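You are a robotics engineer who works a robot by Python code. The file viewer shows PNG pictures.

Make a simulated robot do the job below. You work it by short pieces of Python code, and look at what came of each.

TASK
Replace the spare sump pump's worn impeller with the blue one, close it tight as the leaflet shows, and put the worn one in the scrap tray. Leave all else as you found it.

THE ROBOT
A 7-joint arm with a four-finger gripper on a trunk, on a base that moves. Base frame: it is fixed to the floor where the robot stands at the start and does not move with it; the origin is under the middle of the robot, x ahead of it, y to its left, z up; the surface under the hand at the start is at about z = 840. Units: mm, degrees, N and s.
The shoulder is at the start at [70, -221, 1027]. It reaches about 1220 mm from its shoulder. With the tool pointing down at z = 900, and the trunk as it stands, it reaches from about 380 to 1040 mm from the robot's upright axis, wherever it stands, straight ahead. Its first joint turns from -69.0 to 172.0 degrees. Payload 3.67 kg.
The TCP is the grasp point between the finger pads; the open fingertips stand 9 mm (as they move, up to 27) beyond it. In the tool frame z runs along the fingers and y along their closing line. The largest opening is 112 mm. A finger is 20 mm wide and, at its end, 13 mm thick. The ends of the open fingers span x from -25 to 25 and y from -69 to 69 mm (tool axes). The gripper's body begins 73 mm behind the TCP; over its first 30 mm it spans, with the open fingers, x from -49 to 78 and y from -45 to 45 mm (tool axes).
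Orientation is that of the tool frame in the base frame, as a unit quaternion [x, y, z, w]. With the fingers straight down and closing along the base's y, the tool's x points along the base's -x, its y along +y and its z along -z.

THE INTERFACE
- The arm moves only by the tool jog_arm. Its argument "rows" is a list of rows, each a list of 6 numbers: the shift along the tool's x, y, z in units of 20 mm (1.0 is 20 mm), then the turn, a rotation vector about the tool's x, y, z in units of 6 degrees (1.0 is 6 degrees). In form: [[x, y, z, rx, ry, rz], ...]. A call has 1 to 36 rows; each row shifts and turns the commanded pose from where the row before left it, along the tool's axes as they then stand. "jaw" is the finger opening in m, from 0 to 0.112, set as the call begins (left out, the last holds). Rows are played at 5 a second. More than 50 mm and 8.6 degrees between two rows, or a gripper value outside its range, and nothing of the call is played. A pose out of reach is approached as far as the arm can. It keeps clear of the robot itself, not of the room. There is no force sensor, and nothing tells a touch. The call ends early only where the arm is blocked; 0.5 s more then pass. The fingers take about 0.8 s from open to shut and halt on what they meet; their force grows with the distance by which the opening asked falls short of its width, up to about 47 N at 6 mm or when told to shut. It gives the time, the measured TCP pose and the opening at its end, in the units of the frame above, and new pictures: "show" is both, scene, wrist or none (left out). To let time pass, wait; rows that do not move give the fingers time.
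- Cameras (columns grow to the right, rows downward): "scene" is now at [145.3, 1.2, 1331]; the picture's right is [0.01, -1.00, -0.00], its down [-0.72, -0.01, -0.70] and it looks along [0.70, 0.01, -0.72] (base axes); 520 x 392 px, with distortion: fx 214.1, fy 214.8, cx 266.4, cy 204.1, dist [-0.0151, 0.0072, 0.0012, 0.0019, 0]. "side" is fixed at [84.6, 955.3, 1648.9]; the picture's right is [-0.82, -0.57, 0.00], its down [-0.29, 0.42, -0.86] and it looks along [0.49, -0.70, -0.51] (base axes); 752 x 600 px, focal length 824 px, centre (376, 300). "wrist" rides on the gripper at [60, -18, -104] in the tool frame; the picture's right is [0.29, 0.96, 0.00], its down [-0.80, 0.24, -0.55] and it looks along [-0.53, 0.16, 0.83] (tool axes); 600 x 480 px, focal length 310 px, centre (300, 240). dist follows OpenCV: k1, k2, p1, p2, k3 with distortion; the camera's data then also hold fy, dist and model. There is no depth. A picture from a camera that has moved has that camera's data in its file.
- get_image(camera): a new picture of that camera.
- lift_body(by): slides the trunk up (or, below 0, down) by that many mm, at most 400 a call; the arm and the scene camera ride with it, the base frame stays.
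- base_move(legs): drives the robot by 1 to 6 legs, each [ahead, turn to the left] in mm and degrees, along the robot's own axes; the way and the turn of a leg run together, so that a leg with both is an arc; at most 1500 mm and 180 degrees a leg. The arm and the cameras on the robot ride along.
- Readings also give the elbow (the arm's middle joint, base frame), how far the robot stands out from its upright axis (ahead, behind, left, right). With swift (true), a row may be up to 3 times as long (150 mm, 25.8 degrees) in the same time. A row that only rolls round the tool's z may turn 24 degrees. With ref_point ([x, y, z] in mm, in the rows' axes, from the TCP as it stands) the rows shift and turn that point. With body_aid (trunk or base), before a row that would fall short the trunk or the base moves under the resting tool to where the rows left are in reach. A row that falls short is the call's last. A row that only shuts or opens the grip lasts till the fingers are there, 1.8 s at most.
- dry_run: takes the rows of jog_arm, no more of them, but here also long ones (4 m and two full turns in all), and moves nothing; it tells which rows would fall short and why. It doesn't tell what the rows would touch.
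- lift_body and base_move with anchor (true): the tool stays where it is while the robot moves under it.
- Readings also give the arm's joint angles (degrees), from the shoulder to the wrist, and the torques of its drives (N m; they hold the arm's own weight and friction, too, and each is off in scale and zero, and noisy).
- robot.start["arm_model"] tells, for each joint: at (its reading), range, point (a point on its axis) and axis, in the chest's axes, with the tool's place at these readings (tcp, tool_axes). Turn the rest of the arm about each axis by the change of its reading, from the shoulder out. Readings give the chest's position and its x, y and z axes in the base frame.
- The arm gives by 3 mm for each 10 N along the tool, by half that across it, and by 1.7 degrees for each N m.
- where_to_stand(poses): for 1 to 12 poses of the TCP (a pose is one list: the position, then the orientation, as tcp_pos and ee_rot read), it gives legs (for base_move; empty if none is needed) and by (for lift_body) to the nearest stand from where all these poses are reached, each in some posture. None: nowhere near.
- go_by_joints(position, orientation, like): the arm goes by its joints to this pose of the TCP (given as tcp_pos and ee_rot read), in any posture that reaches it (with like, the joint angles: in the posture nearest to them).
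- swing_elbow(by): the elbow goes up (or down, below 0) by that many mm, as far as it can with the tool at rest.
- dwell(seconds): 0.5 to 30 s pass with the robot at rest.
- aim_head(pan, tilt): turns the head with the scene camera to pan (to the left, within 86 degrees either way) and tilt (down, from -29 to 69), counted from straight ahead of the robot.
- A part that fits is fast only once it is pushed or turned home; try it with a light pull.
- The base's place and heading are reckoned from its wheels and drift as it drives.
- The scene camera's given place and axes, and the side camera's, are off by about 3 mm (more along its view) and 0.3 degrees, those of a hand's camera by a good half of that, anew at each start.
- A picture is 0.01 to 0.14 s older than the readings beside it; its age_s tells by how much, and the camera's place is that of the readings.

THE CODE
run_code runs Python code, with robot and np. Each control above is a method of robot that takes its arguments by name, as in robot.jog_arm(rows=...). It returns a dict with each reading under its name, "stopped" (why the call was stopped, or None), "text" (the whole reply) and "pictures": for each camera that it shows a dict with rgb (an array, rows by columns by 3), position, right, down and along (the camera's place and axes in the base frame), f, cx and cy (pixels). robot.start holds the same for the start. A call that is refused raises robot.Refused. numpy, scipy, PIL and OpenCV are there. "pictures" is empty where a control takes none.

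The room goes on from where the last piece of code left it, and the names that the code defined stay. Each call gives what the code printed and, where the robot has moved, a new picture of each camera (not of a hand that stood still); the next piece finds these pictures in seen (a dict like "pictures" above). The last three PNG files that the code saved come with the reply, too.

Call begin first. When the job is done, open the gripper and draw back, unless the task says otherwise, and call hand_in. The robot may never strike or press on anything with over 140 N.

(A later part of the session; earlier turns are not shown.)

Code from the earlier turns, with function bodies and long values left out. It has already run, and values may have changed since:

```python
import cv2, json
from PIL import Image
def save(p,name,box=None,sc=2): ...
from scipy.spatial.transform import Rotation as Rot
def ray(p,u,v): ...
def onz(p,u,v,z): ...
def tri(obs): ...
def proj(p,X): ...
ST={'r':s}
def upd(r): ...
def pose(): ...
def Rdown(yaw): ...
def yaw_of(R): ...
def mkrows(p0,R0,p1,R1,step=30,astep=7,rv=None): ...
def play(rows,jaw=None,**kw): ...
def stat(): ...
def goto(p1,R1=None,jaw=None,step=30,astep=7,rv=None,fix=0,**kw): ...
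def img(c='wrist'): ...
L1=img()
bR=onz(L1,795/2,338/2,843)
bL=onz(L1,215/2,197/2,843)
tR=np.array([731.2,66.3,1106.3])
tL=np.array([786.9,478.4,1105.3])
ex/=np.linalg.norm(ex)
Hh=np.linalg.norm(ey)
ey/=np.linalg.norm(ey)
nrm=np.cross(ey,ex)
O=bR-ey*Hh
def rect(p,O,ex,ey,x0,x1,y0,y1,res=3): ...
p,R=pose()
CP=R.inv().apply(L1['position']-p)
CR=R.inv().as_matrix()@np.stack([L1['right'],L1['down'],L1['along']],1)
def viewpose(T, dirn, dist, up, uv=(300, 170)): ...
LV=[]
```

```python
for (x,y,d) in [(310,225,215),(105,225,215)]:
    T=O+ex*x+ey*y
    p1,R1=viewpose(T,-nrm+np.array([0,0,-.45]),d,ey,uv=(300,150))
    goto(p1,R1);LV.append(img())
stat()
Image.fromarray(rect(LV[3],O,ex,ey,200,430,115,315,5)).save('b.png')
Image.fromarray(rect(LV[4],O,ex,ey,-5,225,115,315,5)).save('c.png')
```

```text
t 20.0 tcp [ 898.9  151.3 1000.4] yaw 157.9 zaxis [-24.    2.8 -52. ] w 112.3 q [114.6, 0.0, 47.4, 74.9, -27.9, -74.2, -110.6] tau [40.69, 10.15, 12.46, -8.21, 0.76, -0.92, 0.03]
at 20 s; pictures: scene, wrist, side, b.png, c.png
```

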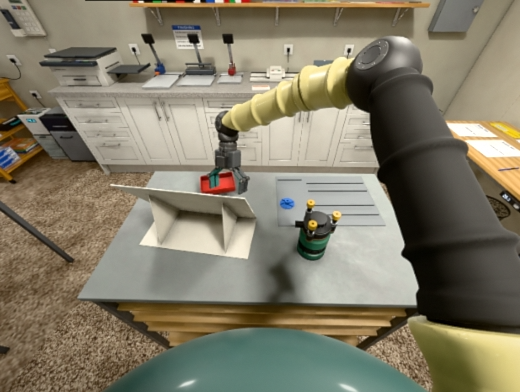

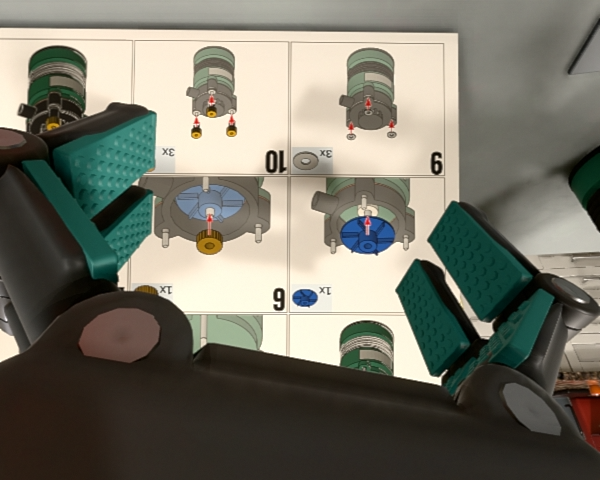

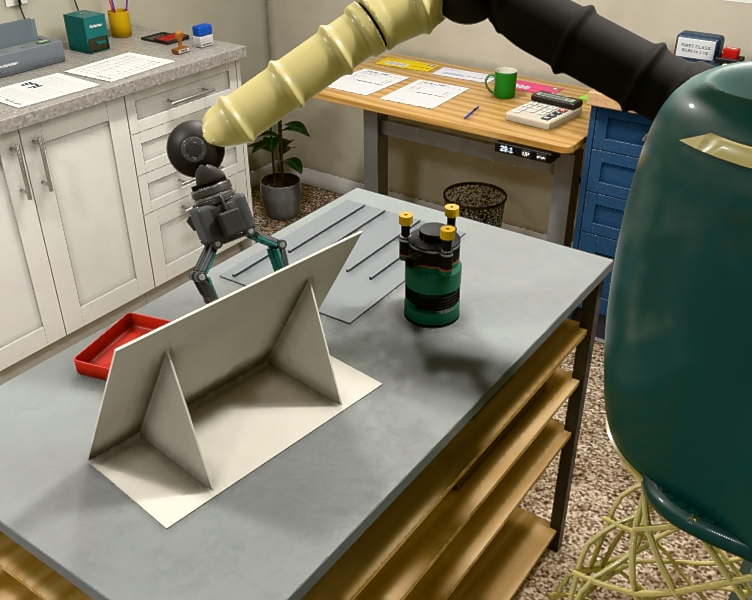

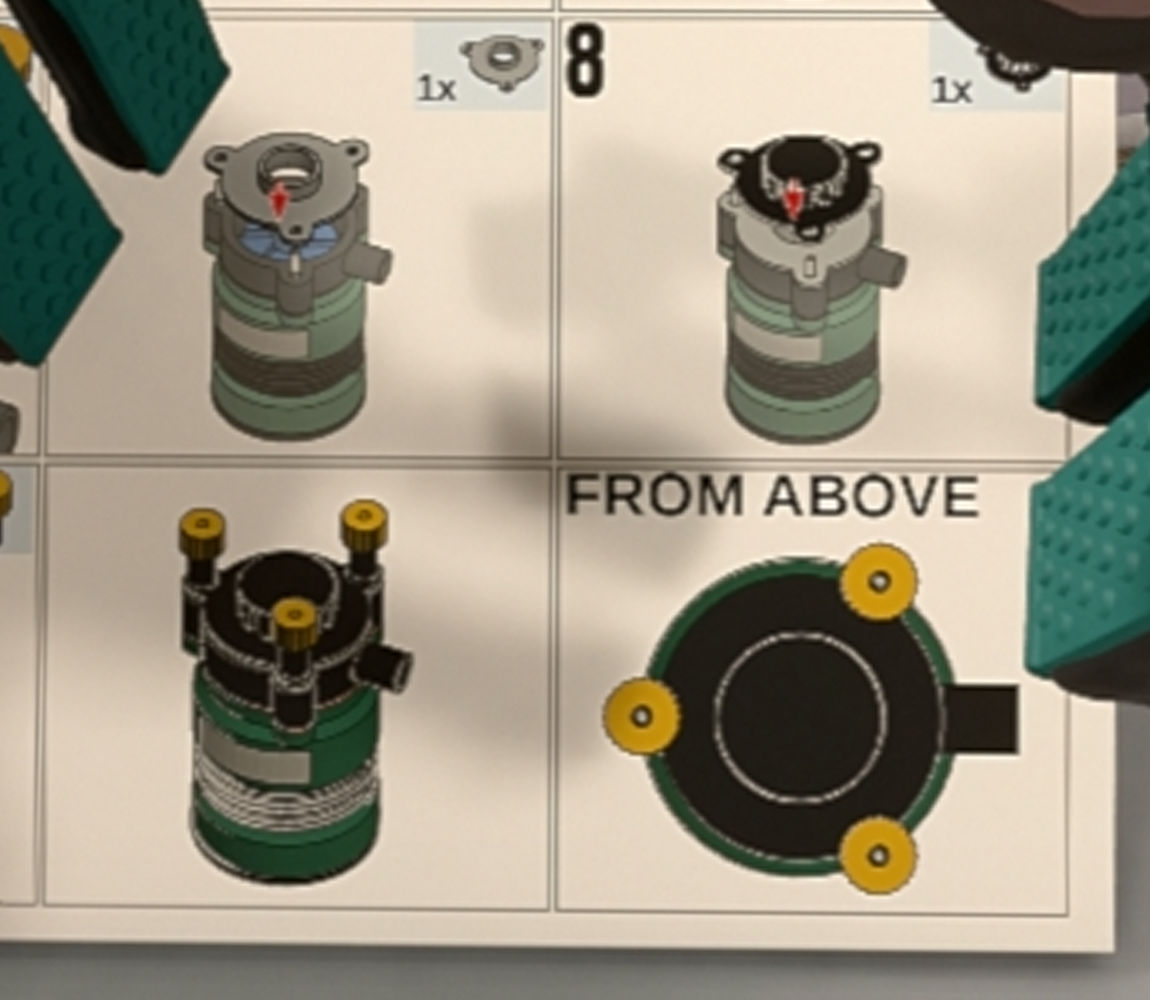

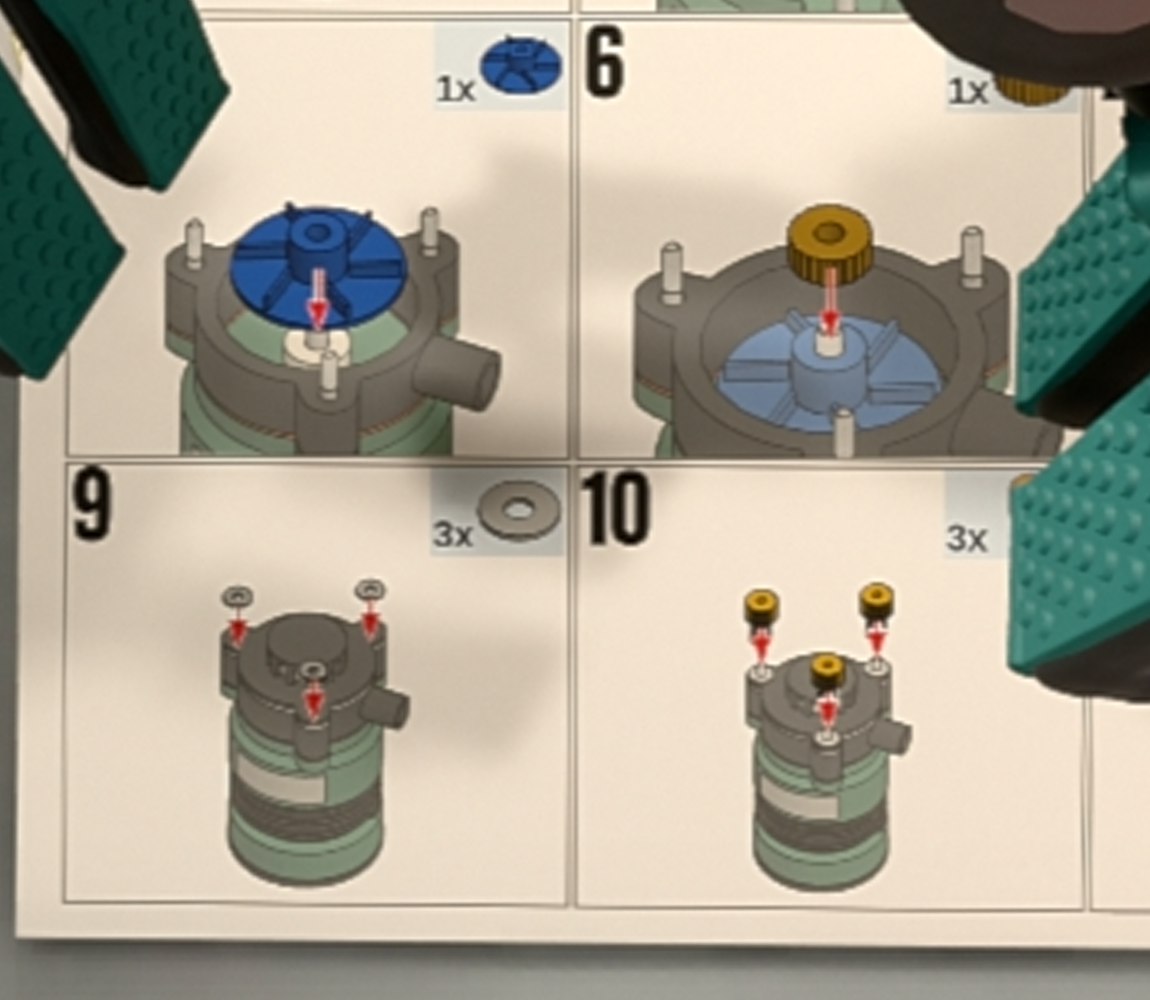

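```python
def snap(c='wrist'):
    r=upd(robot.get_image(camera=c)); pic=r['pictures'][c]
    p,R=pose(); pic=dict(pic); pic['tcp']=p; pic['R']=R; pic['w']=ST['r']['gripper_width']
    return pic
p,R=pose()
goto(p+nrm*80+[0,0,60],R)
goto([1080,180,1100],Rdown(170))
T1=snap();stat()
def cpof(pic): return pic['R'].inv().apply(pic['position']-pic['tcp']), pic['R'].inv().as_matrix()@np.stack([pic['right'],pic['down'],pic['along']],1)
print(cpof(T1)[0],cpof(T1)[1]*100)
print(robot.get_image(camera='wrist').keys())
save(T1,'a.png',sc=2)
goto([1000,-100,1150],Rdown(90))
goto([850,-160,1180],Rdown(0))
T2=snap();stat();print(cpof(T2)[0],cpof(T2)[1]*100)
```

```text
t 23.5 tcp [1080.4  180.6 1102.1] yaw 170.1 zaxis [ -0.1  -0.1 -57.3] w 112.3 q [114.9, -9.4, 45.3, 48.4, -38.3, -75.9, -129.3] tau [43.27, 12.25, 8.46, -11.25, 0.21, -0.43, -0.07]
[  59.7  -19.2 -104.1] [[ 28.9 -79.7 -53. ]
 [ 95.7  24.   16.1]
 [ -0.1 -55.4  83.2]]
dict_keys(['stopped', 'text', 'taken', 'pictures'])
t 29.5 tcp [ 847.9 -160.6 1180.1] yaw -0.5 zaxis [  0.1  -0.  -57.3] w 112.3 q [158.1, -2.0, 5.4, 109.0, -0.4, -48.4, 6.4] tau [27.47, 5.9, 1.08, -12.6, 0.02, -0.38, -0.06]
[  59.1  -18.1 -104.8] [[ 28.8 -79.8 -53. ]
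 [ 95.7  24.1  15.8]
 [  0.2 -55.3  83.3]]
at 29 s; pictures: scene, wrist, side, a.png
```

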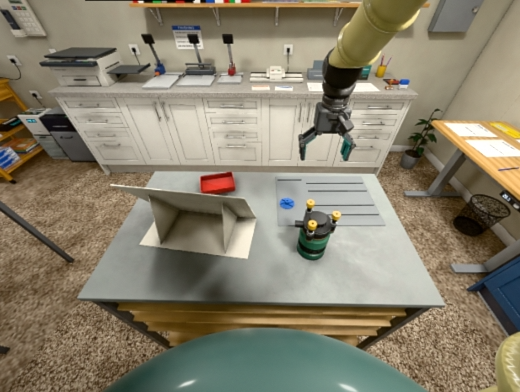

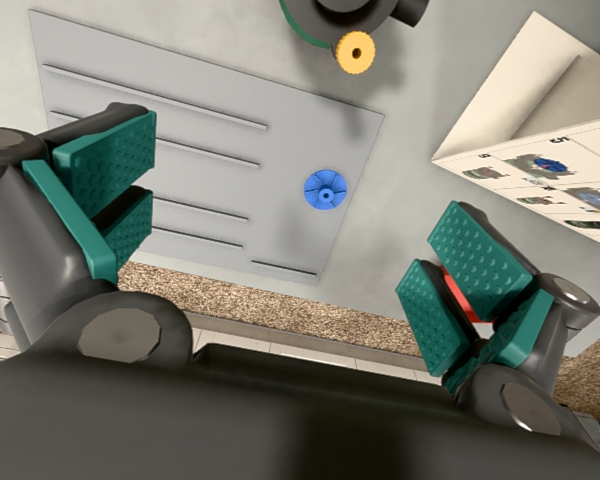

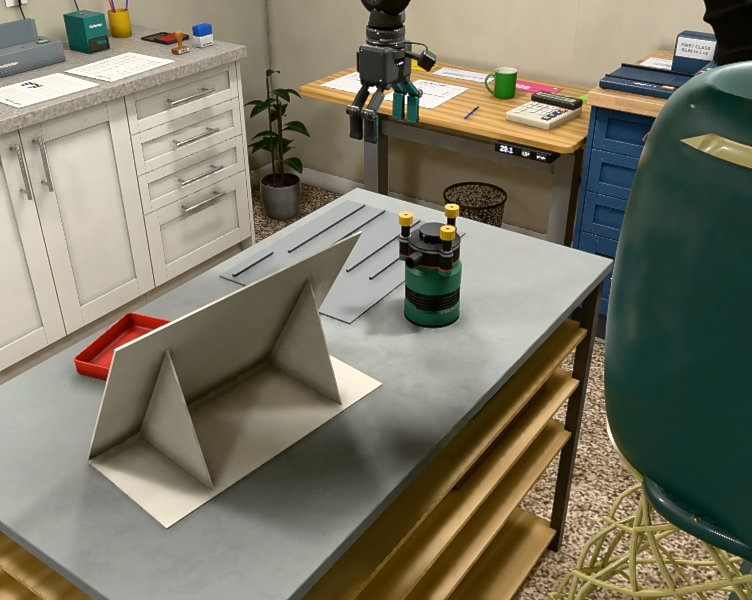

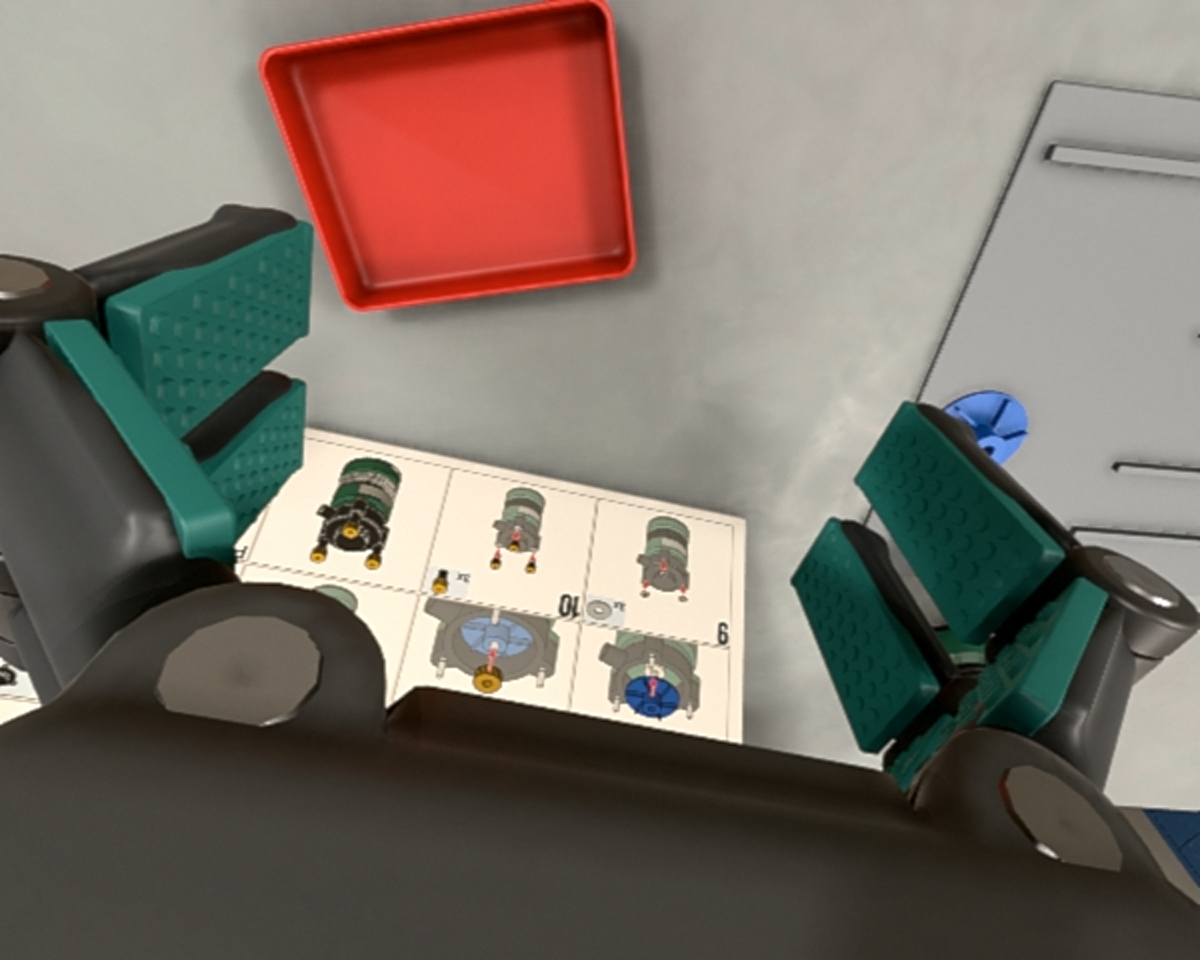

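```python
CP0=np.array([60,-18.3,-104.2])
al=np.array([-0.5300,0.1600,0.8328]);rt=np.array([0.2890,0.9573,0.0]);al/=np.linalg.norm(al);rt-=al*(al@rt);rt/=np.linalg.norm(rt)
CR0=np.stack([rt,np.cross(al,rt),al],1);print(CR0*100)
def tcp_from_cam(pic):
    Rc=np.stack([pic['right'],pic['down'],pic['along']],1)
    R=Rot.from_matrix(Rc@CR0.T); return pic['position']-R.apply(CP0),R
goto([741,-161,1130],Rdown(0));stat()
np.set_printoptions(precision=2)
for i in range(8):
    play([[0,0,0,0,0,0]] if i<3 else [[0,0.25,0,0,0,0]])
    pic=snap();pc,Rc=tcp_from_cam(pic)
    print(pic['tcp'],pc,np.degrees((Rdown(0).inv()*pic['R']).as_rotvec()),np.degrees((Rdown(0).inv()*Rc).as_rotvec()))
```

```text
[[ 28.9 -79.7 -53. ]
 [ 95.7  24.1  16. ]
 [  0.  -55.4  83.3]]
t 30.7 tcp [ 740.9 -161.2 1130.9] yaw 0.2 zaxis [  0.1  -0.2 -57.3] w 112.3 q [163.3, -2.1, 6.4, 125.3, -0.2, -37.1, 6.6] tau [22.84, 6.83, 0.43, -10.29, 0.2, -0.19, -0.16]
[ 740.9 -161.4 1131.2] [ 741.17 -161.17 1130.1 ] [ 0.11  0.   -0.23] [ 0.1  -0.03 -0.3 ]
[ 741.2 -161.4 1131. ] [ 741.5  -161.17 1129.96] [ 0.11  0.   -0.23] [ 0.1  0.  -0.3]
[ 741.1 -161.4 1131.2] [ 741.3  -161.17 1130.07] [ 0.11  0.   -0.23] [ 0.1  0.  -0.3]
[ 742.7 -155.7 1129.1] [ 742.66 -154.11 1128.94] [ 0.23  0.   -0.23] [ 0.22 -0.01 -0.18]
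[ 742.4 -151.3 1131.3] [ 741.34 -150.17 1129.87] [ 0.23  0.   -0.23] [ 0.1  -0.   -0.21]
[ 742.  -146.1 1129.7] [ 741.82 -144.82 1128.99] [ 0.23  0.   -0.23] [ 0.16 -0.04 -0.17]
[ 742.3 -141.6 1130.4] [ 742.47 -141.32 1130.3 ] [ 0.11  0.   -0.23] [ 0.24 -0.07 -0.2 ]
[ 741.5 -136.7 1129.4] [ 743.43 -134.95 1128.01] [ 0.23  0.   -0.34] [ 0.12  0.05 -0.26]
at 35 s; pictures: scene, wrist, side
```

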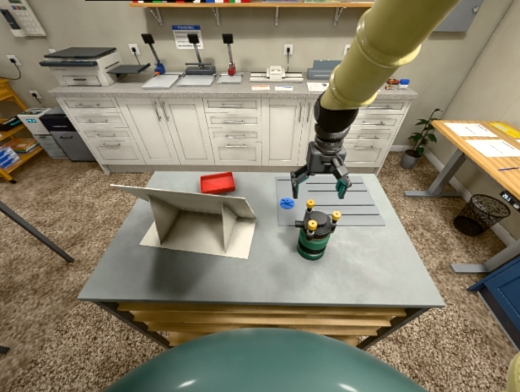

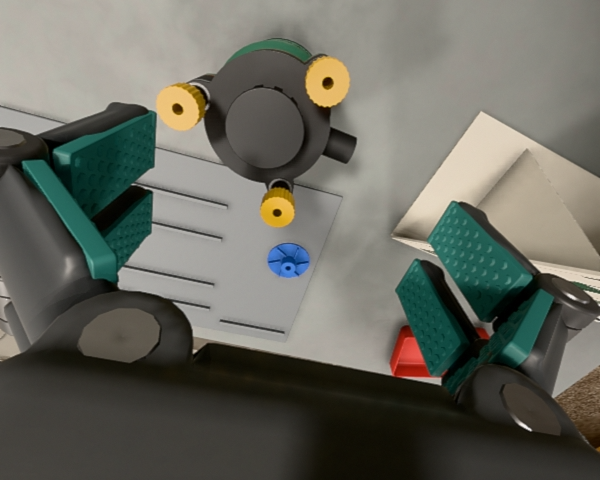

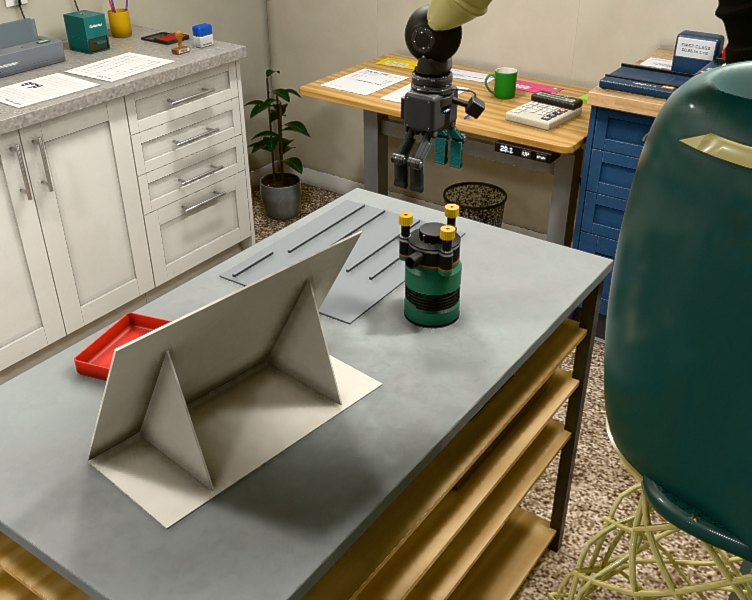

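```python
CMD={'p':np.array([741.8,-136.0,1129.8]),'R':Rdown(0)*Rot.from_rotvec(np.radians([0.17,0,-0.23]))}
LOG=[]
def adv(rows):
    for r in rows:
        CMD['p']=CMD['p']+CMD['R'].apply(np.array(r[:3])*20)
        CMD['R']=CMD['R']*Rot.from_rotvec(np.radians(np.array(r[3:])*6))
def run(rows,jaw=None,**kw):
    r=None
    for i in range(0,len(rows),36):
        a=dict(rows=rows[i:i+36],**kw)
        if jaw is not None: a['jaw']=jaw/1000
        r=upd(robot.jog_arm(**a))
        if r.get('stopped'):
            print(r['text']); CMD['p'],CMD['R']=pose(); raise RuntimeError('stopped')
        adv(rows[i:i+36])
    return r
def curyaw():
    return yaw_of(CMD['R'])
def mv(p1=None,yaw=None,jaw=None,step=30,astep=8,R1=None,**kw):
    if p1 is None: p1=CMD['p']
    rv=None
    if R1 is None:
        R1=CMD['R'] if yaw is None else Rdown(yaw)
    return run(mkrows(CMD['p'],CMD['R'],p1,R1,step,astep,rv),jaw,**kw)
def turn(d,dz=0,astep=20,jaw=None,**kw):  # CCW from above positive
    n=int(np.ceil(abs(d)/astep))
    return run([[0,0,-dz/20/n,0,0,-d/6/n]]*n,jaw,**kw)
def grip(w,n=1): return run([[0,0,0,0,0,0]]*n,jaw=w)
def snap(c='wrist'):
    r=robot.get_image(camera=c); pic=dict(r['pictures'][c])
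    p,R=pose(); pic['tcp']=p; pic['R']=R; pic['w']=ST['r']['gripper_width']; pic['cp']=CMD['p'].copy(); pic['cR']=CMD['R']
    return pic
def stat():
    r=ST['r'];p,R=pose()
    print('t',r['clock'],'cmd',CMD['p'],'yaw %.1f'%curyaw(),'dp',p-CMD['p'],'drot',np.degrees((R*CMD['R'].inv()).as_rotvec()),'w',r['gripper_width'],'q7',r['joint angles'][6],'tau',r['joint torques'])
CAL=[]
mv([741,-161,1100],0)
for yw in [0,-50,-100,-150]:
    turn(yw-curyaw());grip(112,2);CAL.append(snap());stat()
turn(150)
for yw in [50,100,150]:
    turn(yw-curyaw());grip(112,2);CAL.append(snap());stat()
def tile(ims,name,cols=3,sc=1):
    ims=[i['rgb'] if isinstance(i,dict) else i for i in ims]
    while len(ims)%cols: ims.append(np.zeros_like(ims[0]))
    save(np.vstack([np.hstack(ims[i:i+cols]) for i in range(0,len(ims),cols)]),name,sc=sc)
tile([c['rgb'][:320,100:500] for c in CAL],'a.png',3)
```

```text
t 36.2 cmd [ 741. -161. 1100.] yaw -0.0 dp [-0.1 -1.3  1. ] drot [-0.11  0.    0.23] w 112.3 q7 6.6 tau [23.17, 5.67, 1.35, -9.49, 0.16, -0.4, -0.1]
t 39.4 cmd [ 741. -161. 1100.] yaw -50.0 dp [-1.1 -0.9  0.7] drot [0.   0.   0.05] w 112.3 q7 37.2 tau [23.16, 10.88, -3.12, -8.77, 0.19, -0.32, 0.02]
t 41.0 cmd [ 741. -161. 1100.] yaw -100.0 dp [0.4 1.  1. ] drot [-0.06  0.25  0.02] w 112.3 q7 86.4 tau [23.27, 12.09, -2.17, -8.92, 0.14, -0.25, 0.05]
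t 42.5 cmd [ 741. -161. 1100.] yaw -150.0 dp [ 0.9  0.5 -0.4] drot [0.11 0.03 0.13] w 112.3 q7 134.8 tau [23.3, 12.0, -3.4, -8.66, 0.15, -0.23, -0.01]
t 46.3 cmd [ 741. -161. 1100.] yaw 50.0 dp [0.  0.  0.4] drot [0.01 0.26 0.16] w 112.3 q7 3.2 tau [25.43, -8.49, 10.4, -7.38, 0.16, -0.23, 0.03]
t 47.9 cmd [ 741. -161. 1100.] yaw 100.0 dp [0.5 0.  0.4] drot [-0.18  0.15  0.14] w 112.3 q7 -39.7 tau [26.28, -10.18, 13.18, -6.66, 0.16, -0.2, 0.06]
t 49.5 cmd [ 741. -161. 1100.] yaw 150.0 dp [ 1.6 -2.5  0.3] drot [ 0.19 -0.17  0.2 ] w 112.3 q7 -86.0 tau [28.0, -11.2, 14.33, -5.75, 0.21, -0.27, 0.02]
at 50 s; pictures: scene, wrist, side, a.png
```

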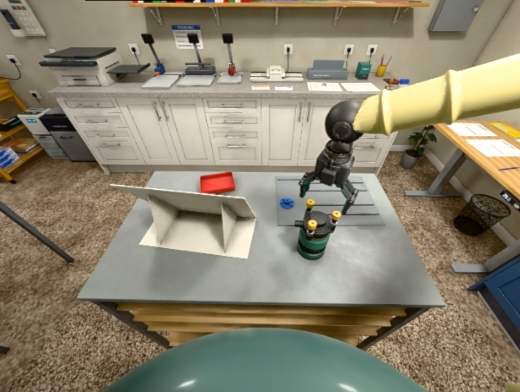

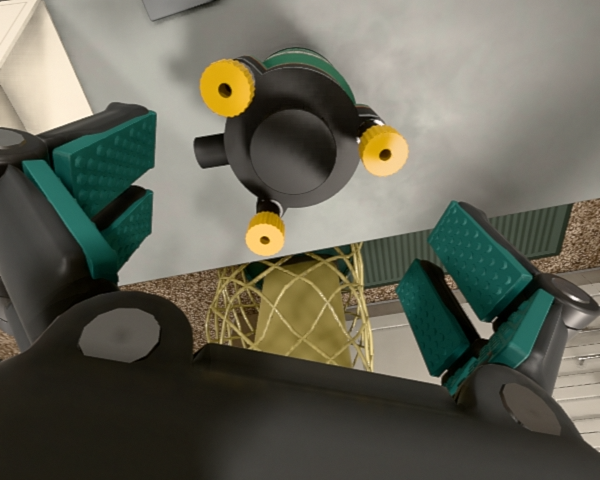

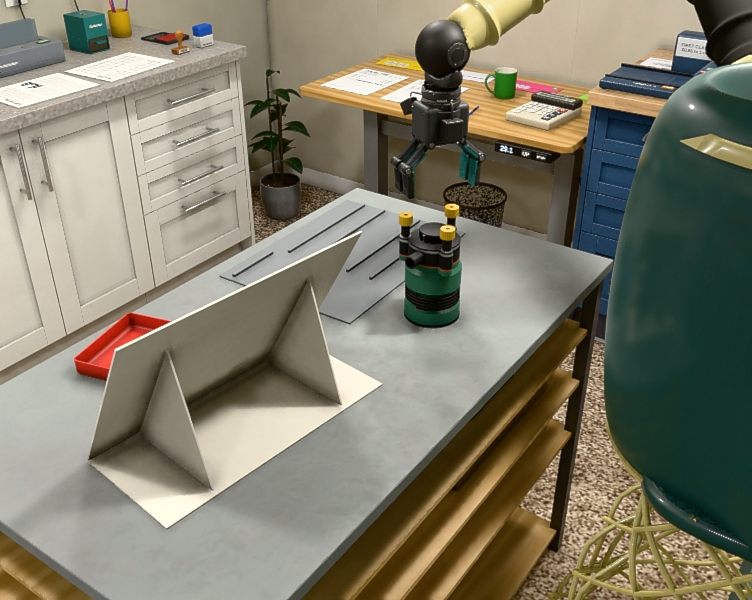

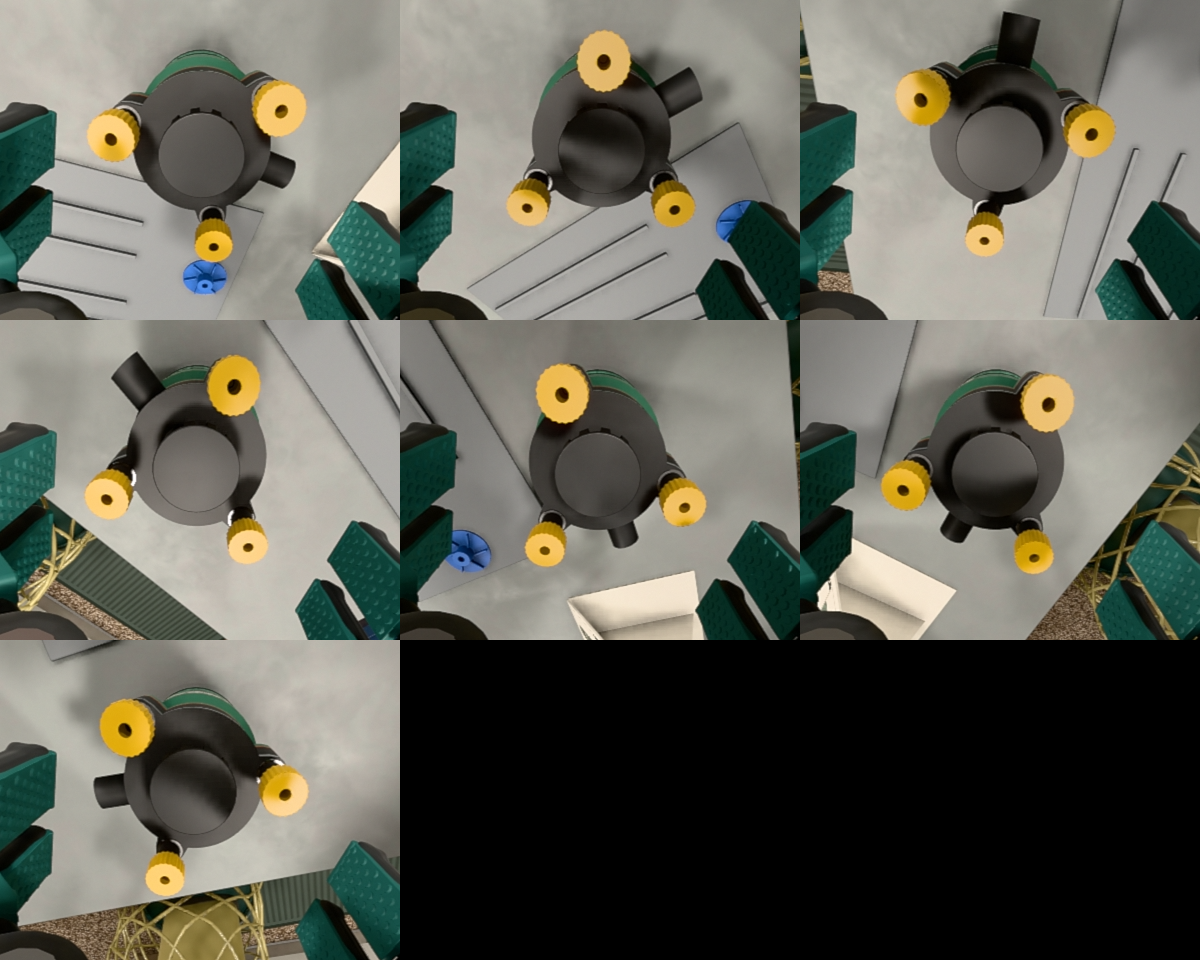

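```python
turn(-150)
for pp in [[741,-161,1170],[700,-161,1120],[770,-130,1120],[741,-200,1120],[741,-161,1075]]:
    mv(pp,0);grip(112,2);CAL.append(snap());stat()
from scipy import ndimage as ndi
def holes(pic):
    im=pic['rgb'].astype(float);hsv=cv2.cvtColor(pic['rgb'],cv2.COLOR_RGB2HSV)
    m=(hsv[...,0]>12)&(hsv[...,0]<32)&(hsv[...,1]>90)&(hsv[...,2]>150)
    f=ndi.binary_fill_holes(m);lab,n=ndi.label(f&~m);out=[]
    for i in range(1,n+1):
        h=lab==i
        if h.sum()<20: continue
        ring=ndi.binary_dilation(h,iterations=5)&~ndi.binary_dilation(h,iterations=3)
        if m[ring].mean()<0.9: continue
        bg=np.median(im[...,0][ring]);reg=ndi.binary_dilation(h,iterations=2)
        w=np.clip((bg-im[...,0]-0.15*bg)/(0.25*bg),0,1)*reg
        ys,xs=np.nonzero(reg);ww=w[ys,xs]
        out.append(((xs*ww).sum()/ww.sum()+.5,(ys*ww).sum()/ww.sum()+.5,ww.sum()))
    return out
N0=np.array([[698.9,-132.8,1040],[737.5,-211.8,1040],[786.4,-138.8,1040]])
OBS=[]
for k,c in enumerate(CAL):
    pr=proj(c,N0)
    for u,v,a in holes(c):
        d=np.hypot(*(pr-[u,v]).T);j=d.argmin()
        if d[j]<25: OBS.append((k,j,u,v))
print(len(OBS))
from scipy.optimize import least_squares
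def cam(p,R,he):
    Rc=R.as_matrix()@CR0@Rot.from_rotvec(np.radians(he[3:6])).as_matrix()
    return dict(position=p+R.apply(CP0+he[:3]),right=Rc[:,0],down=Rc[:,1],along=Rc[:,2],f=310.4,cx=300,cy=240)
def res(x):
    N=x[:9].reshape(3,3);he=x[9:15]
    r=[proj(cam(CAL[k]['cp'],CAL[k]['cR'],he),N[j])-[u,v] for k,j,u,v in OBS]
    return np.concatenate([np.ravel(r),he[:3]/2*.5,he[3:]/.3*.5])
sol=least_squares(res,np.r_[N0.ravel(),np.zeros(6)])
NUT=sol.x[:9].reshape(3,3);HE=sol.x[9:];print(NUT,HE);print(sol.fun[:-6].reshape(-1,6))
print(NUT.mean(0),np.linalg.norm(NUT-NUT.mean(0),axis=1))
```

```text
t 53.2 cmd [ 741. -161. 1170.] yaw -0.0 dp [-0.2 -1.  -1. ] drot [0.11 0.23 0.23] w 112.3 q7 39.6 tau [23.14, -6.69, 7.74, -9.8, 0.29, -0.43, 0.02]
t 54.8 cmd [ 700. -161. 1120.] yaw -0.0 dp [-0.2 -0.2  2.2] drot [0.11 0.23 0.23] w 112.3 q7 43.1 tau [22.19, -5.13, 7.52, -9.05, 0.27, -0.37, -0.05]
t 56.4 cmd [ 770. -130. 1120.] yaw 0.0 dp [-1.3  0.6  0.2] drot [0.   0.11 0.23] w 112.3 q7 41.6 tau [26.75, -1.61, 7.81, -9.33, 0.15, -0.16, 0.0]
t 58.5 cmd [ 741. -200. 1120.] yaw 0.0 dp [-0.3 -2.4  0.6] drot [0.   0.11 0.23] w 112.3 q7 38.9 tau [24.31, -7.65, 8.13, -8.84, 0.26, -0.44, 0.01]
t 59.9 cmd [ 741. -161. 1075.] yaw -0.0 dp [-0.8  0.8  0.3] drot [0.   0.11 0.23] w 112.3 q7 43.1 tau [25.41, -2.94, 7.69, -7.88, 0.19, -0.38, -0.11]
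34
[[ 699.65 -130.35 1038.57]
 [ 738.27 -209.76 1038.93]
 [ 787.72 -136.61 1038.84]] [-0.36  1.78 -0.    0.27  0.06 -0.08]
Traceback (most recent call last):
  File "code12", line 37, in <module>
    NUT=sol.x[:9].reshape(3,3);HE=sol.x[9:];print(NUT,HE);print(sol.fun[:-6].reshape(-1,6))
                                                                ~~~~~~~~~~~~~~~~~~~~^^^^^^
ValueError: cannot reshape array of size 68 into shape (6)
at 60 s; pictures: scene, wrist, side
```

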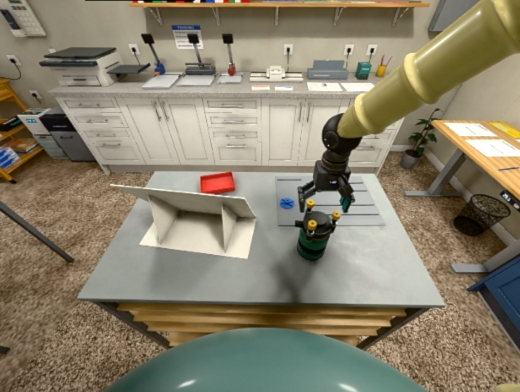

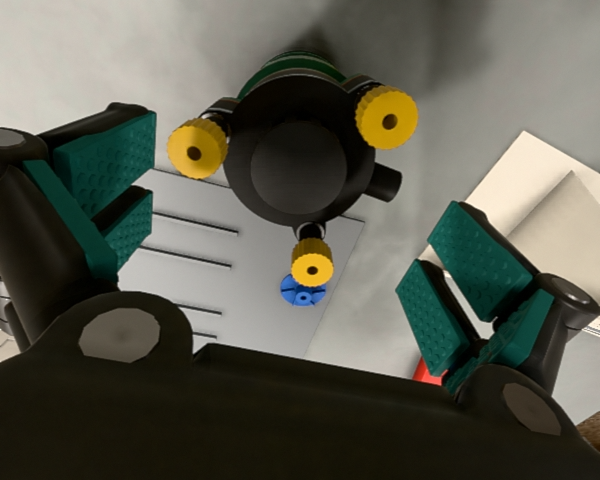

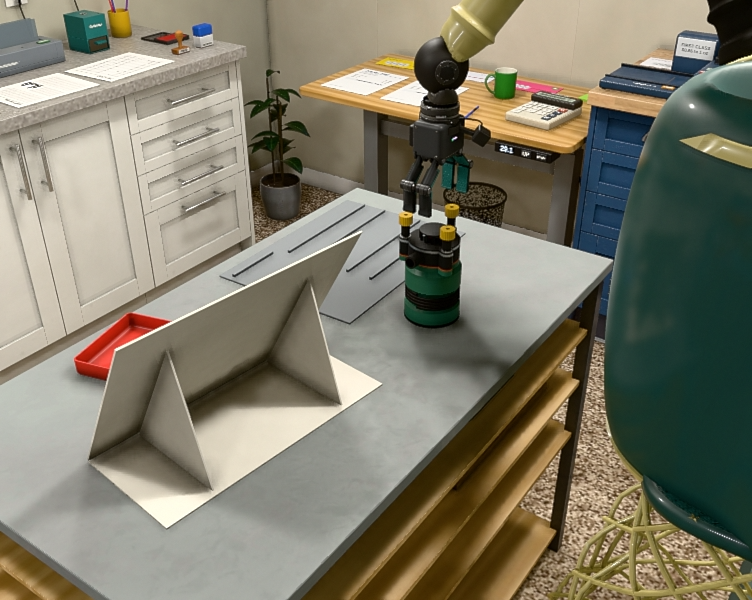

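```python
rr=sol.fun[:-6].reshape(-1,2)
for k in range(len(CAL)): print(k,[ (j,tuple(np.round(rr[i],1).tolist())) for i,(kk,j,u,v) in enumerate(OBS) if kk==k])
print(NUT.mean(0),np.linalg.norm(NUT-NUT.mean(0),axis=1),np.degrees(np.arctan2(*(NUT-NUT.mean(0))[:,1::-1].T)))
dps=np.array([c['tcp']-c['cp'] for c in CAL]);dps2=np.array([tcp_from_cam(c)[0]-c['cp'] for c in CAL])
drs=np.array([np.degrees((c['R']*c['cR'].inv()).as_rotvec()) for c in CAL]);drs2=np.array([np.degrees((tcp_from_cam(c)[1]*c['cR'].inv()).as_rotvec()) for c in CAL])
print(dps.mean(0),dps.std(0),dps2.mean(0),dps2.std(0));print(drs.mean(0),drs.std(0),drs2.mean(0),drs2.std(0))
```

```text
0 [(np.int64(0), (-1.9, -1.1)), (np.int64(1), (-1.2, -1.0)), (np.int64(2), (-1.1, -0.8))]
1 [(np.int64(0), (-0.5, 0.7)), (np.int64(1), (-0.7, 0.3)), (np.int64(2), (-0.8, 0.6))]
2 [(np.int64(0), (0.0, -0.2)), (np.int64(2), (-0.1, 0.4)), (np.int64(1), (-0.3, 0.6))]
3 [(np.int64(2), (-0.1, -0.0)), (np.int64(0), (0.2, -0.6)), (np.int64(1), (-0.2, -0.2))]
4 [(np.int64(1), (-0.5, 1.1)), (np.int64(0), (-0.5, 1.3)), (np.int64(2), (-0.7, 1.0))]
5 [(np.int64(1), (-0.6, 0.0)), (np.int64(2), (-0.8, -0.1)), (np.int64(0), (-0.5, 0.6))]
6 [(np.int64(2), (0.8, -0.4)), (np.int64(1), (1.2, -0.3)), (np.int64(0), (0.7, -0.0))]
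7 [(np.int64(0), (-0.0, -1.0)), (np.int64(1), (0.5, -1.0)), (np.int64(2), (0.2, -1.1))]
8 [(np.int64(0), (1.0, 0.8)), (np.int64(1), (0.6, 1.0)), (np.int64(2), (0.8, 1.0))]
9 [(np.int64(1), (1.8, -0.2)), (np.int64(2), (1.1, -0.5))]
10 [(np.int64(0), (-1.2, -0.5)), (np.int64(1), (-0.5, -0.4)), (np.int64(2), (-0.5, -0.6))]
11 [(np.int64(0), (2.1, 0.1)), (np.int64(2), (1.8, 0.2))]
[ 741.88 -158.91 1038.78] [50.98 50.98 50.98] [145.93 -94.07  25.94]
[-0.05 -0.45  0.48] [0.79 1.13 0.75] [0.61 0.03 0.73] [0.62 0.9  0.69]
[0.02 0.11 0.17] [0.1  0.12 0.07] [0.01 0.11 0.07] [0.09 0.15 0.12]
at 60 s; pictures: none, as the robot has not moved
```

```python
def rebase(rv,dp,about):
    Q=Rot.from_rotvec(np.radians(rv));about=np.array(about)
    CMD['p']=about+Q.apply(CMD['p']-about)+dp;CMD['R']=Q*CMD['R']
    return lambda X: about+Q.apply(np.array(X)-about)+dp
f=rebase([0.02,0.12,0.12],np.zeros(3),NUT.mean(0));NUT=f(NUT);PC=NUT.mean(0);print(NUT,PC)
def csnap(n=1):
    pic=snap();pic.update(cam(pic['cp'],pic['cR'],HE));return pic
def circ(c,r,z=None,n=90):
    a=np.linspace(0,2*np.pi,n);z=c[2] if z is None else z
    return np.stack([c[0]+r*np.cos(a),c[1]+r*np.sin(a),z+0*a],1)
def over(pic,name,curves=(),box=None,sc=3,pts=()):
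    im=pic['rgb'];box=box or (0,0,im.shape[1],im.shape[0])
    im=cv2.resize(im[box[1]:box[3],box[0]:box[2]],None,fx=sc,fy=sc,interpolation=cv2.INTER_CUBIC).copy()
    cols=[(255,0,0),(0,255,255),(255,0,255),(0,255,0),(255,255,255),(0,0,255)]
    for i,c in enumerate(curves):
        uv=(proj(pic,c)-box[:2])*sc-.5
        for q in uv.reshape(-1,2)[::2]: cv2.circle(im,tuple(np.round(q).astype(int).tolist()),1,cols[i%6],-1)
    for q in pts:
        uv=(proj(pic,q)-box[:2])*sc-.5; cv2.drawMarker(im,tuple(np.round(uv).astype(int).tolist()),(255,0,0),cv2.MARKER_CROSS,12,1)
    if name: Image.fromarray(im).save(name)
    return im
mv([660,-160,1090],0);mv([640,-160,1000],R1=Rot.from_euler('y',-20,degrees=True)*Rdown(0));grip(112,2)
V1=csnap();stat()
over(V1,'a.png',[circ(n,12.5) for n in NUT],box=(120,40,480,360),sc=3)
```

```text
[[ 699.59 -130.44 1038.67]
 [ 738.37 -209.77 1038.92]
 [ 787.68 -136.51 1038.75]] [ 741.88 -158.91 1038.78]
t 63.1 cmd [ 640. -160. 1000.] yaw 0.0 dp [ 6.6  1.1 35.2] drot [ 0.02  7.37 -0.11] w 112.3 q7 61.2 tau [19.45, 5.97, 1.03, -5.02, 0.04, -0.08, -0.11]
at 63 s; pictures: scene, wrist, side, a.png
```

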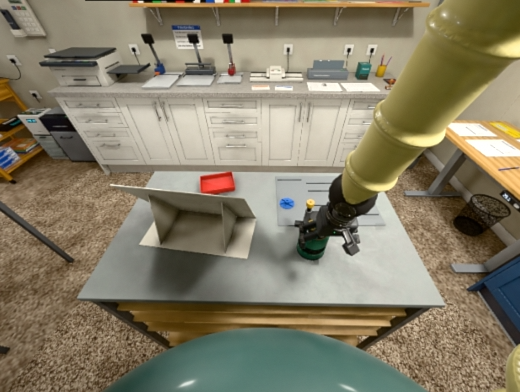

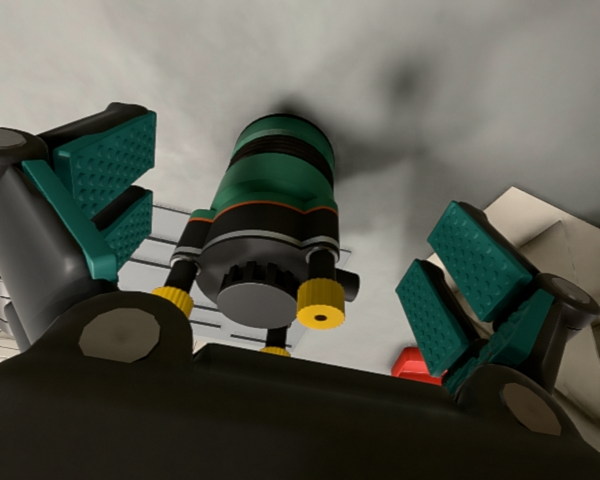

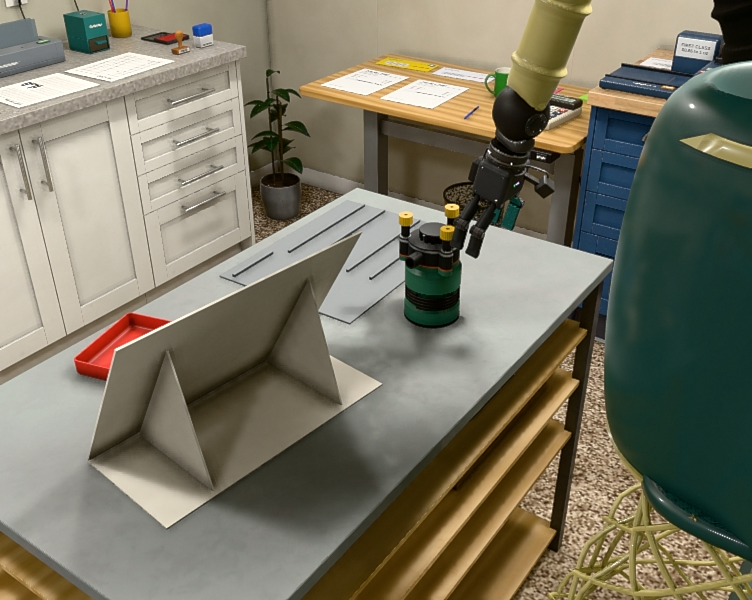

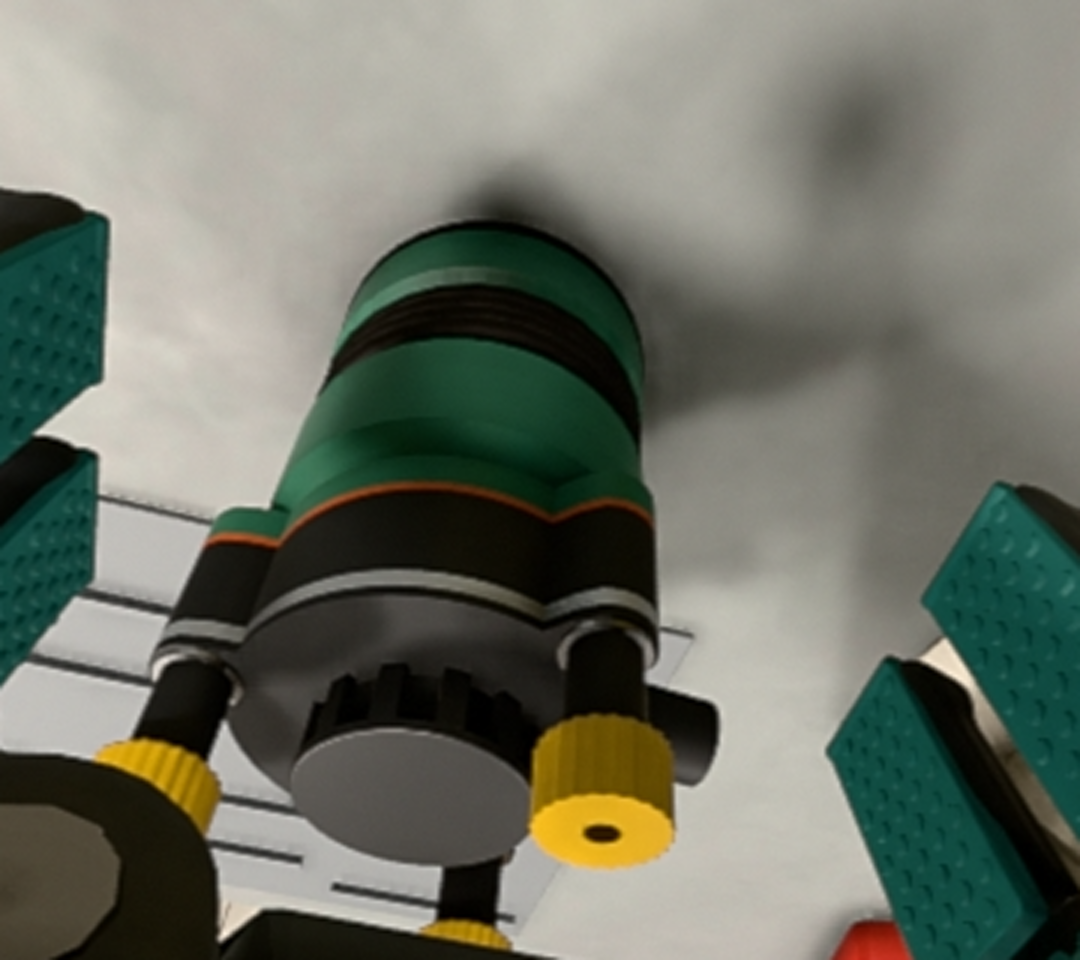

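```python
print(ST['r']['text'])
CMD['p'],CMD['R']=pose()
def run(rows,jaw=None,tol=6,**kw):
    r=None
    for i in range(0,len(rows),36):
        a=dict(rows=rows[i:i+36],**kw)
        if jaw is not None: a['jaw']=jaw/1000
        r=upd(robot.jog_arm(**a))
        adv(rows[i:i+36]);p,R=pose()
        LOG.append((CMD['p'].copy(),CMD['R'],r))
        if r.get('stopped') or 'short' in r['text'] or np.linalg.norm(p-CMD['p'])>tol or np.degrees((R*CMD['R'].inv()).magnitude())>6:
            print(r['text']); print('cmd was',CMD['p'],curyaw()); raise RuntimeError('stopped')
    return r
mv(CMD['p']+[0,0,90]);stat()
mv([720,-160,1140],0);stat()
```

```text
clock: 63.1
tcp_pos: [646.6, -158.9, 1035.2]
ee_rot: [0.001, 0.994, 0.0, 0.11]
gripper_width: 112.3
joint angles: [161.1, -2.2, 9.7, 145.3, -51.8, -4.3, 61.2]
joint torques: [19.45, 5.97, 1.03, -5.02, 0.04, -0.08, -0.11]
elbow: [422.3, -195.8, 1702.9]
joints allow a turn about the tool's z of: [230.0, -260.0]
trunk travel left (down, up): [-674.0, 166.0]
robot x, y, heading: [145.3, 4.8, -0.1]
stands out: [525.0, 280.0, 300.0, 300.0]
chest position: [164.2, -0.6, 1227.0]
chest axes: [[0.9999, -0.0004, -0.0109], [0.0004, 1.0, 0.0003], [0.0109, -0.0003, 0.9999]]
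head pan, tilt: [0.8, 45.3]
t 64.8 cmd [ 646.6 -158.9 1125.2] yaw -0.1 dp [-0.9 -0.1 -2.4] drot [-0.11  0.   -0.01] w 112.3 q7 57.2 tau [17.48, -2.35, 4.78, -8.48, 0.07, -0.17, 0.04]
clock: 66.5
tcp_pos: [724.2, -160.1, 1134.6]
ee_rot: [-0.001, 1.0, 0.002, 0.001]
gripper_width: 112.3
joint angles: [159.1, 21.6, 22.4, 127.5, -39.3, -46.1, 44.5]
joint torques: [23.93, -6.72, 8.14, -9.37, 0.11, -0.27, -0.05]
elbow: [425.1, -397.4, 1667.5]
joints allow a turn about the tool's z of: [160.0, -240.0]
trunk travel left (down, up): [-674.0, 166.0]
robot x, y, heading: [145.3, 4.8, -0.1]
stands out: [642.0, 280.0, 300.0, 487.0]
chest position: [164.2, -0.6, 1227.0]
chest axes: [[0.9999, -0.0004, -0.011], [0.0004, 1.0, -0.0001], [0.011, 0.0, 0.9999]]
head pan, tilt: [0.8, 45.3]
cmd was [ 720. -160. 1140.] -6.212020862233431e-18
Traceback (most recent call last):
  File "code15", line 16, in <module>
    mv([720,-160,1140],0);stat()
    ~~^^^^^^^^^^^^^^^^^^^
  File "code11", line 25, in mv
    return run(mkrows(CMD['p'],CMD['R'],p1,R1,step,astep,rv),jaw,**kw)
  File "code15", line 13, in run
    print(r['text']); print('cmd was',CMD['p'],curyaw()); raise RuntimeError('stopped')
                                                          ^^^^^^^^^^^^^^^^^^^^^^^^^^^^^
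RuntimeError: stopped
at 67 s; pictures: scene, wrist, side
```

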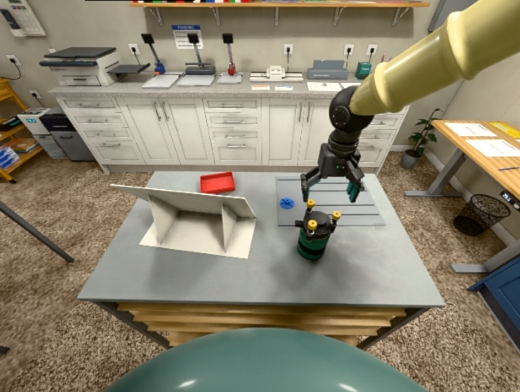

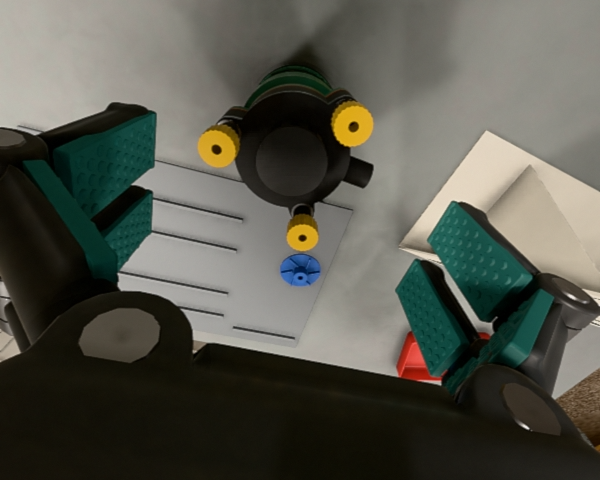

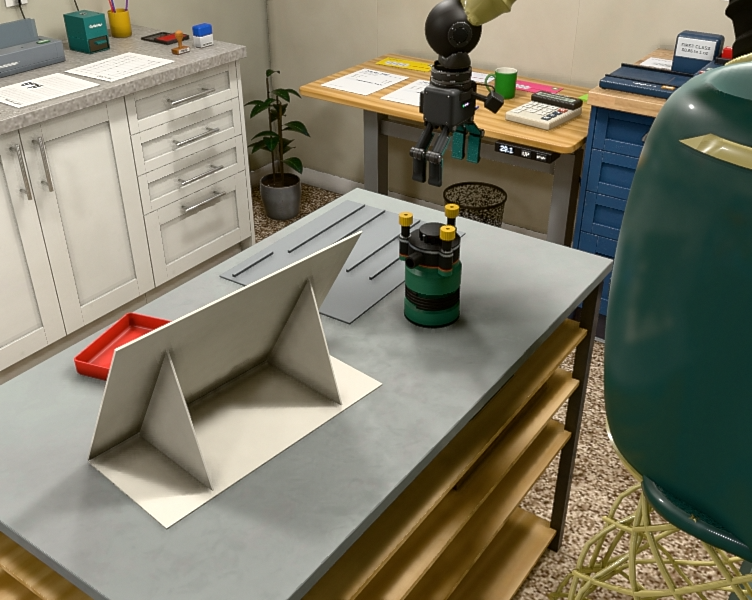

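```python
r=upd(robot.jog_arm(rows=[[0]*6]*3));print(r['tcp_pos'],r['ee_rot'])
r=upd(robot.base_move(legs=[[-80,0]]));print(r['text'])
CMD['p'],CMD['R']=pose()
LOG=[]
for pp in [[700,-160,1140],[741,-160,1140],[741,-160,1100],[741,-130,1120],[720,-180,1120],[741,-160,1110]]:
    mv(pp,0);stat()
```

```text
[722.1, -161.5, 1136.4] [-0.001, 1.0, 0.002, 0.001]
clock: 69.6
tcp_pos: [642.3, -161.5, 1135.2]
ee_rot: [0.002, 1.0, 0.001, 0.001]
gripper_width: 112.3
joint angles: [159.2, 21.6, 22.4, 127.6, -39.2, -46.1, 44.5]
joint torques: [23.42, -6.25, 8.82, -9.23, 0.21, -0.38, -0.09]
elbow: [345.0, -400.6, 1672.4]
trunk travel left (down, up): [-673.0, 167.0]
robot x, y, heading: [70.0, -1.3, -0.5]
stands out: [640.0, 280.0, 300.0, 488.0]
chest position: [85.8, -1.0, 1226.7]
chest axes: [[0.9999, -0.0036, -0.011], [0.0036, 1.0, 0.0006], [0.011, -0.0006, 0.9999]]
head pan, tilt: [0.8, 45.3]
t 70.4 cmd [ 700. -160. 1140.] yaw -0.0 dp [1.5 0.4 1.3] drot [ 0.11  0.11 -0.11] w 112.3 q7 41.5 tau [26.0, -5.34, 9.03, -9.39, 0.12, -0.24, 0.05]
t 71.2 cmd [ 741. -160. 1140.] yaw -0.0 dp [ 0.6 -0.5  0.3] drot [ 0.11  0.   -0.11] w 112.3 q7 39.0 tau [27.94, -5.01, 8.92, -10.35, 0.15, -0.23, -0.1]
t 72.1 cmd [ 741. -160. 1100.] yaw -0.0 dp [-0.1 -0.2 -2. ] drot [ 0.    0.   -0.11] w 112.3 q7 40.5 tau [28.92, -3.68, 9.28, -8.43, 0.14, -0.15, -0.06]
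t 72.9 cmd [ 741. -130. 1120.] yaw -0.0 dp [ 1.2  0.7 -0.9] drot [ 0.    0.   -0.23] w 112.3 q7 41.9 tau [28.46, -1.82, 9.1, -9.15, 0.23, -0.39, -0.14]
t 73.7 cmd [ 720. -180. 1120.] yaw -0.0 dp [ 1.2  0.  -0.8] drot [ 0.23 -0.11 -0.23] w 112.3 q7 40.1 tau [27.3, -6.24, 9.76, -9.02, 0.3, -0.28, 0.03]
t 74.5 cmd [ 741. -160. 1110.] yaw -0.0 dp [-0.1 -0.2 -0.4] drot [ 0.    0.   -0.11] w 112.3 q7 40.3 tau [28.05, -4.31, 8.97, -9.08, 0.1, -0.21, -0.06]
at 74 s; pictures: scene, wrist, side
```

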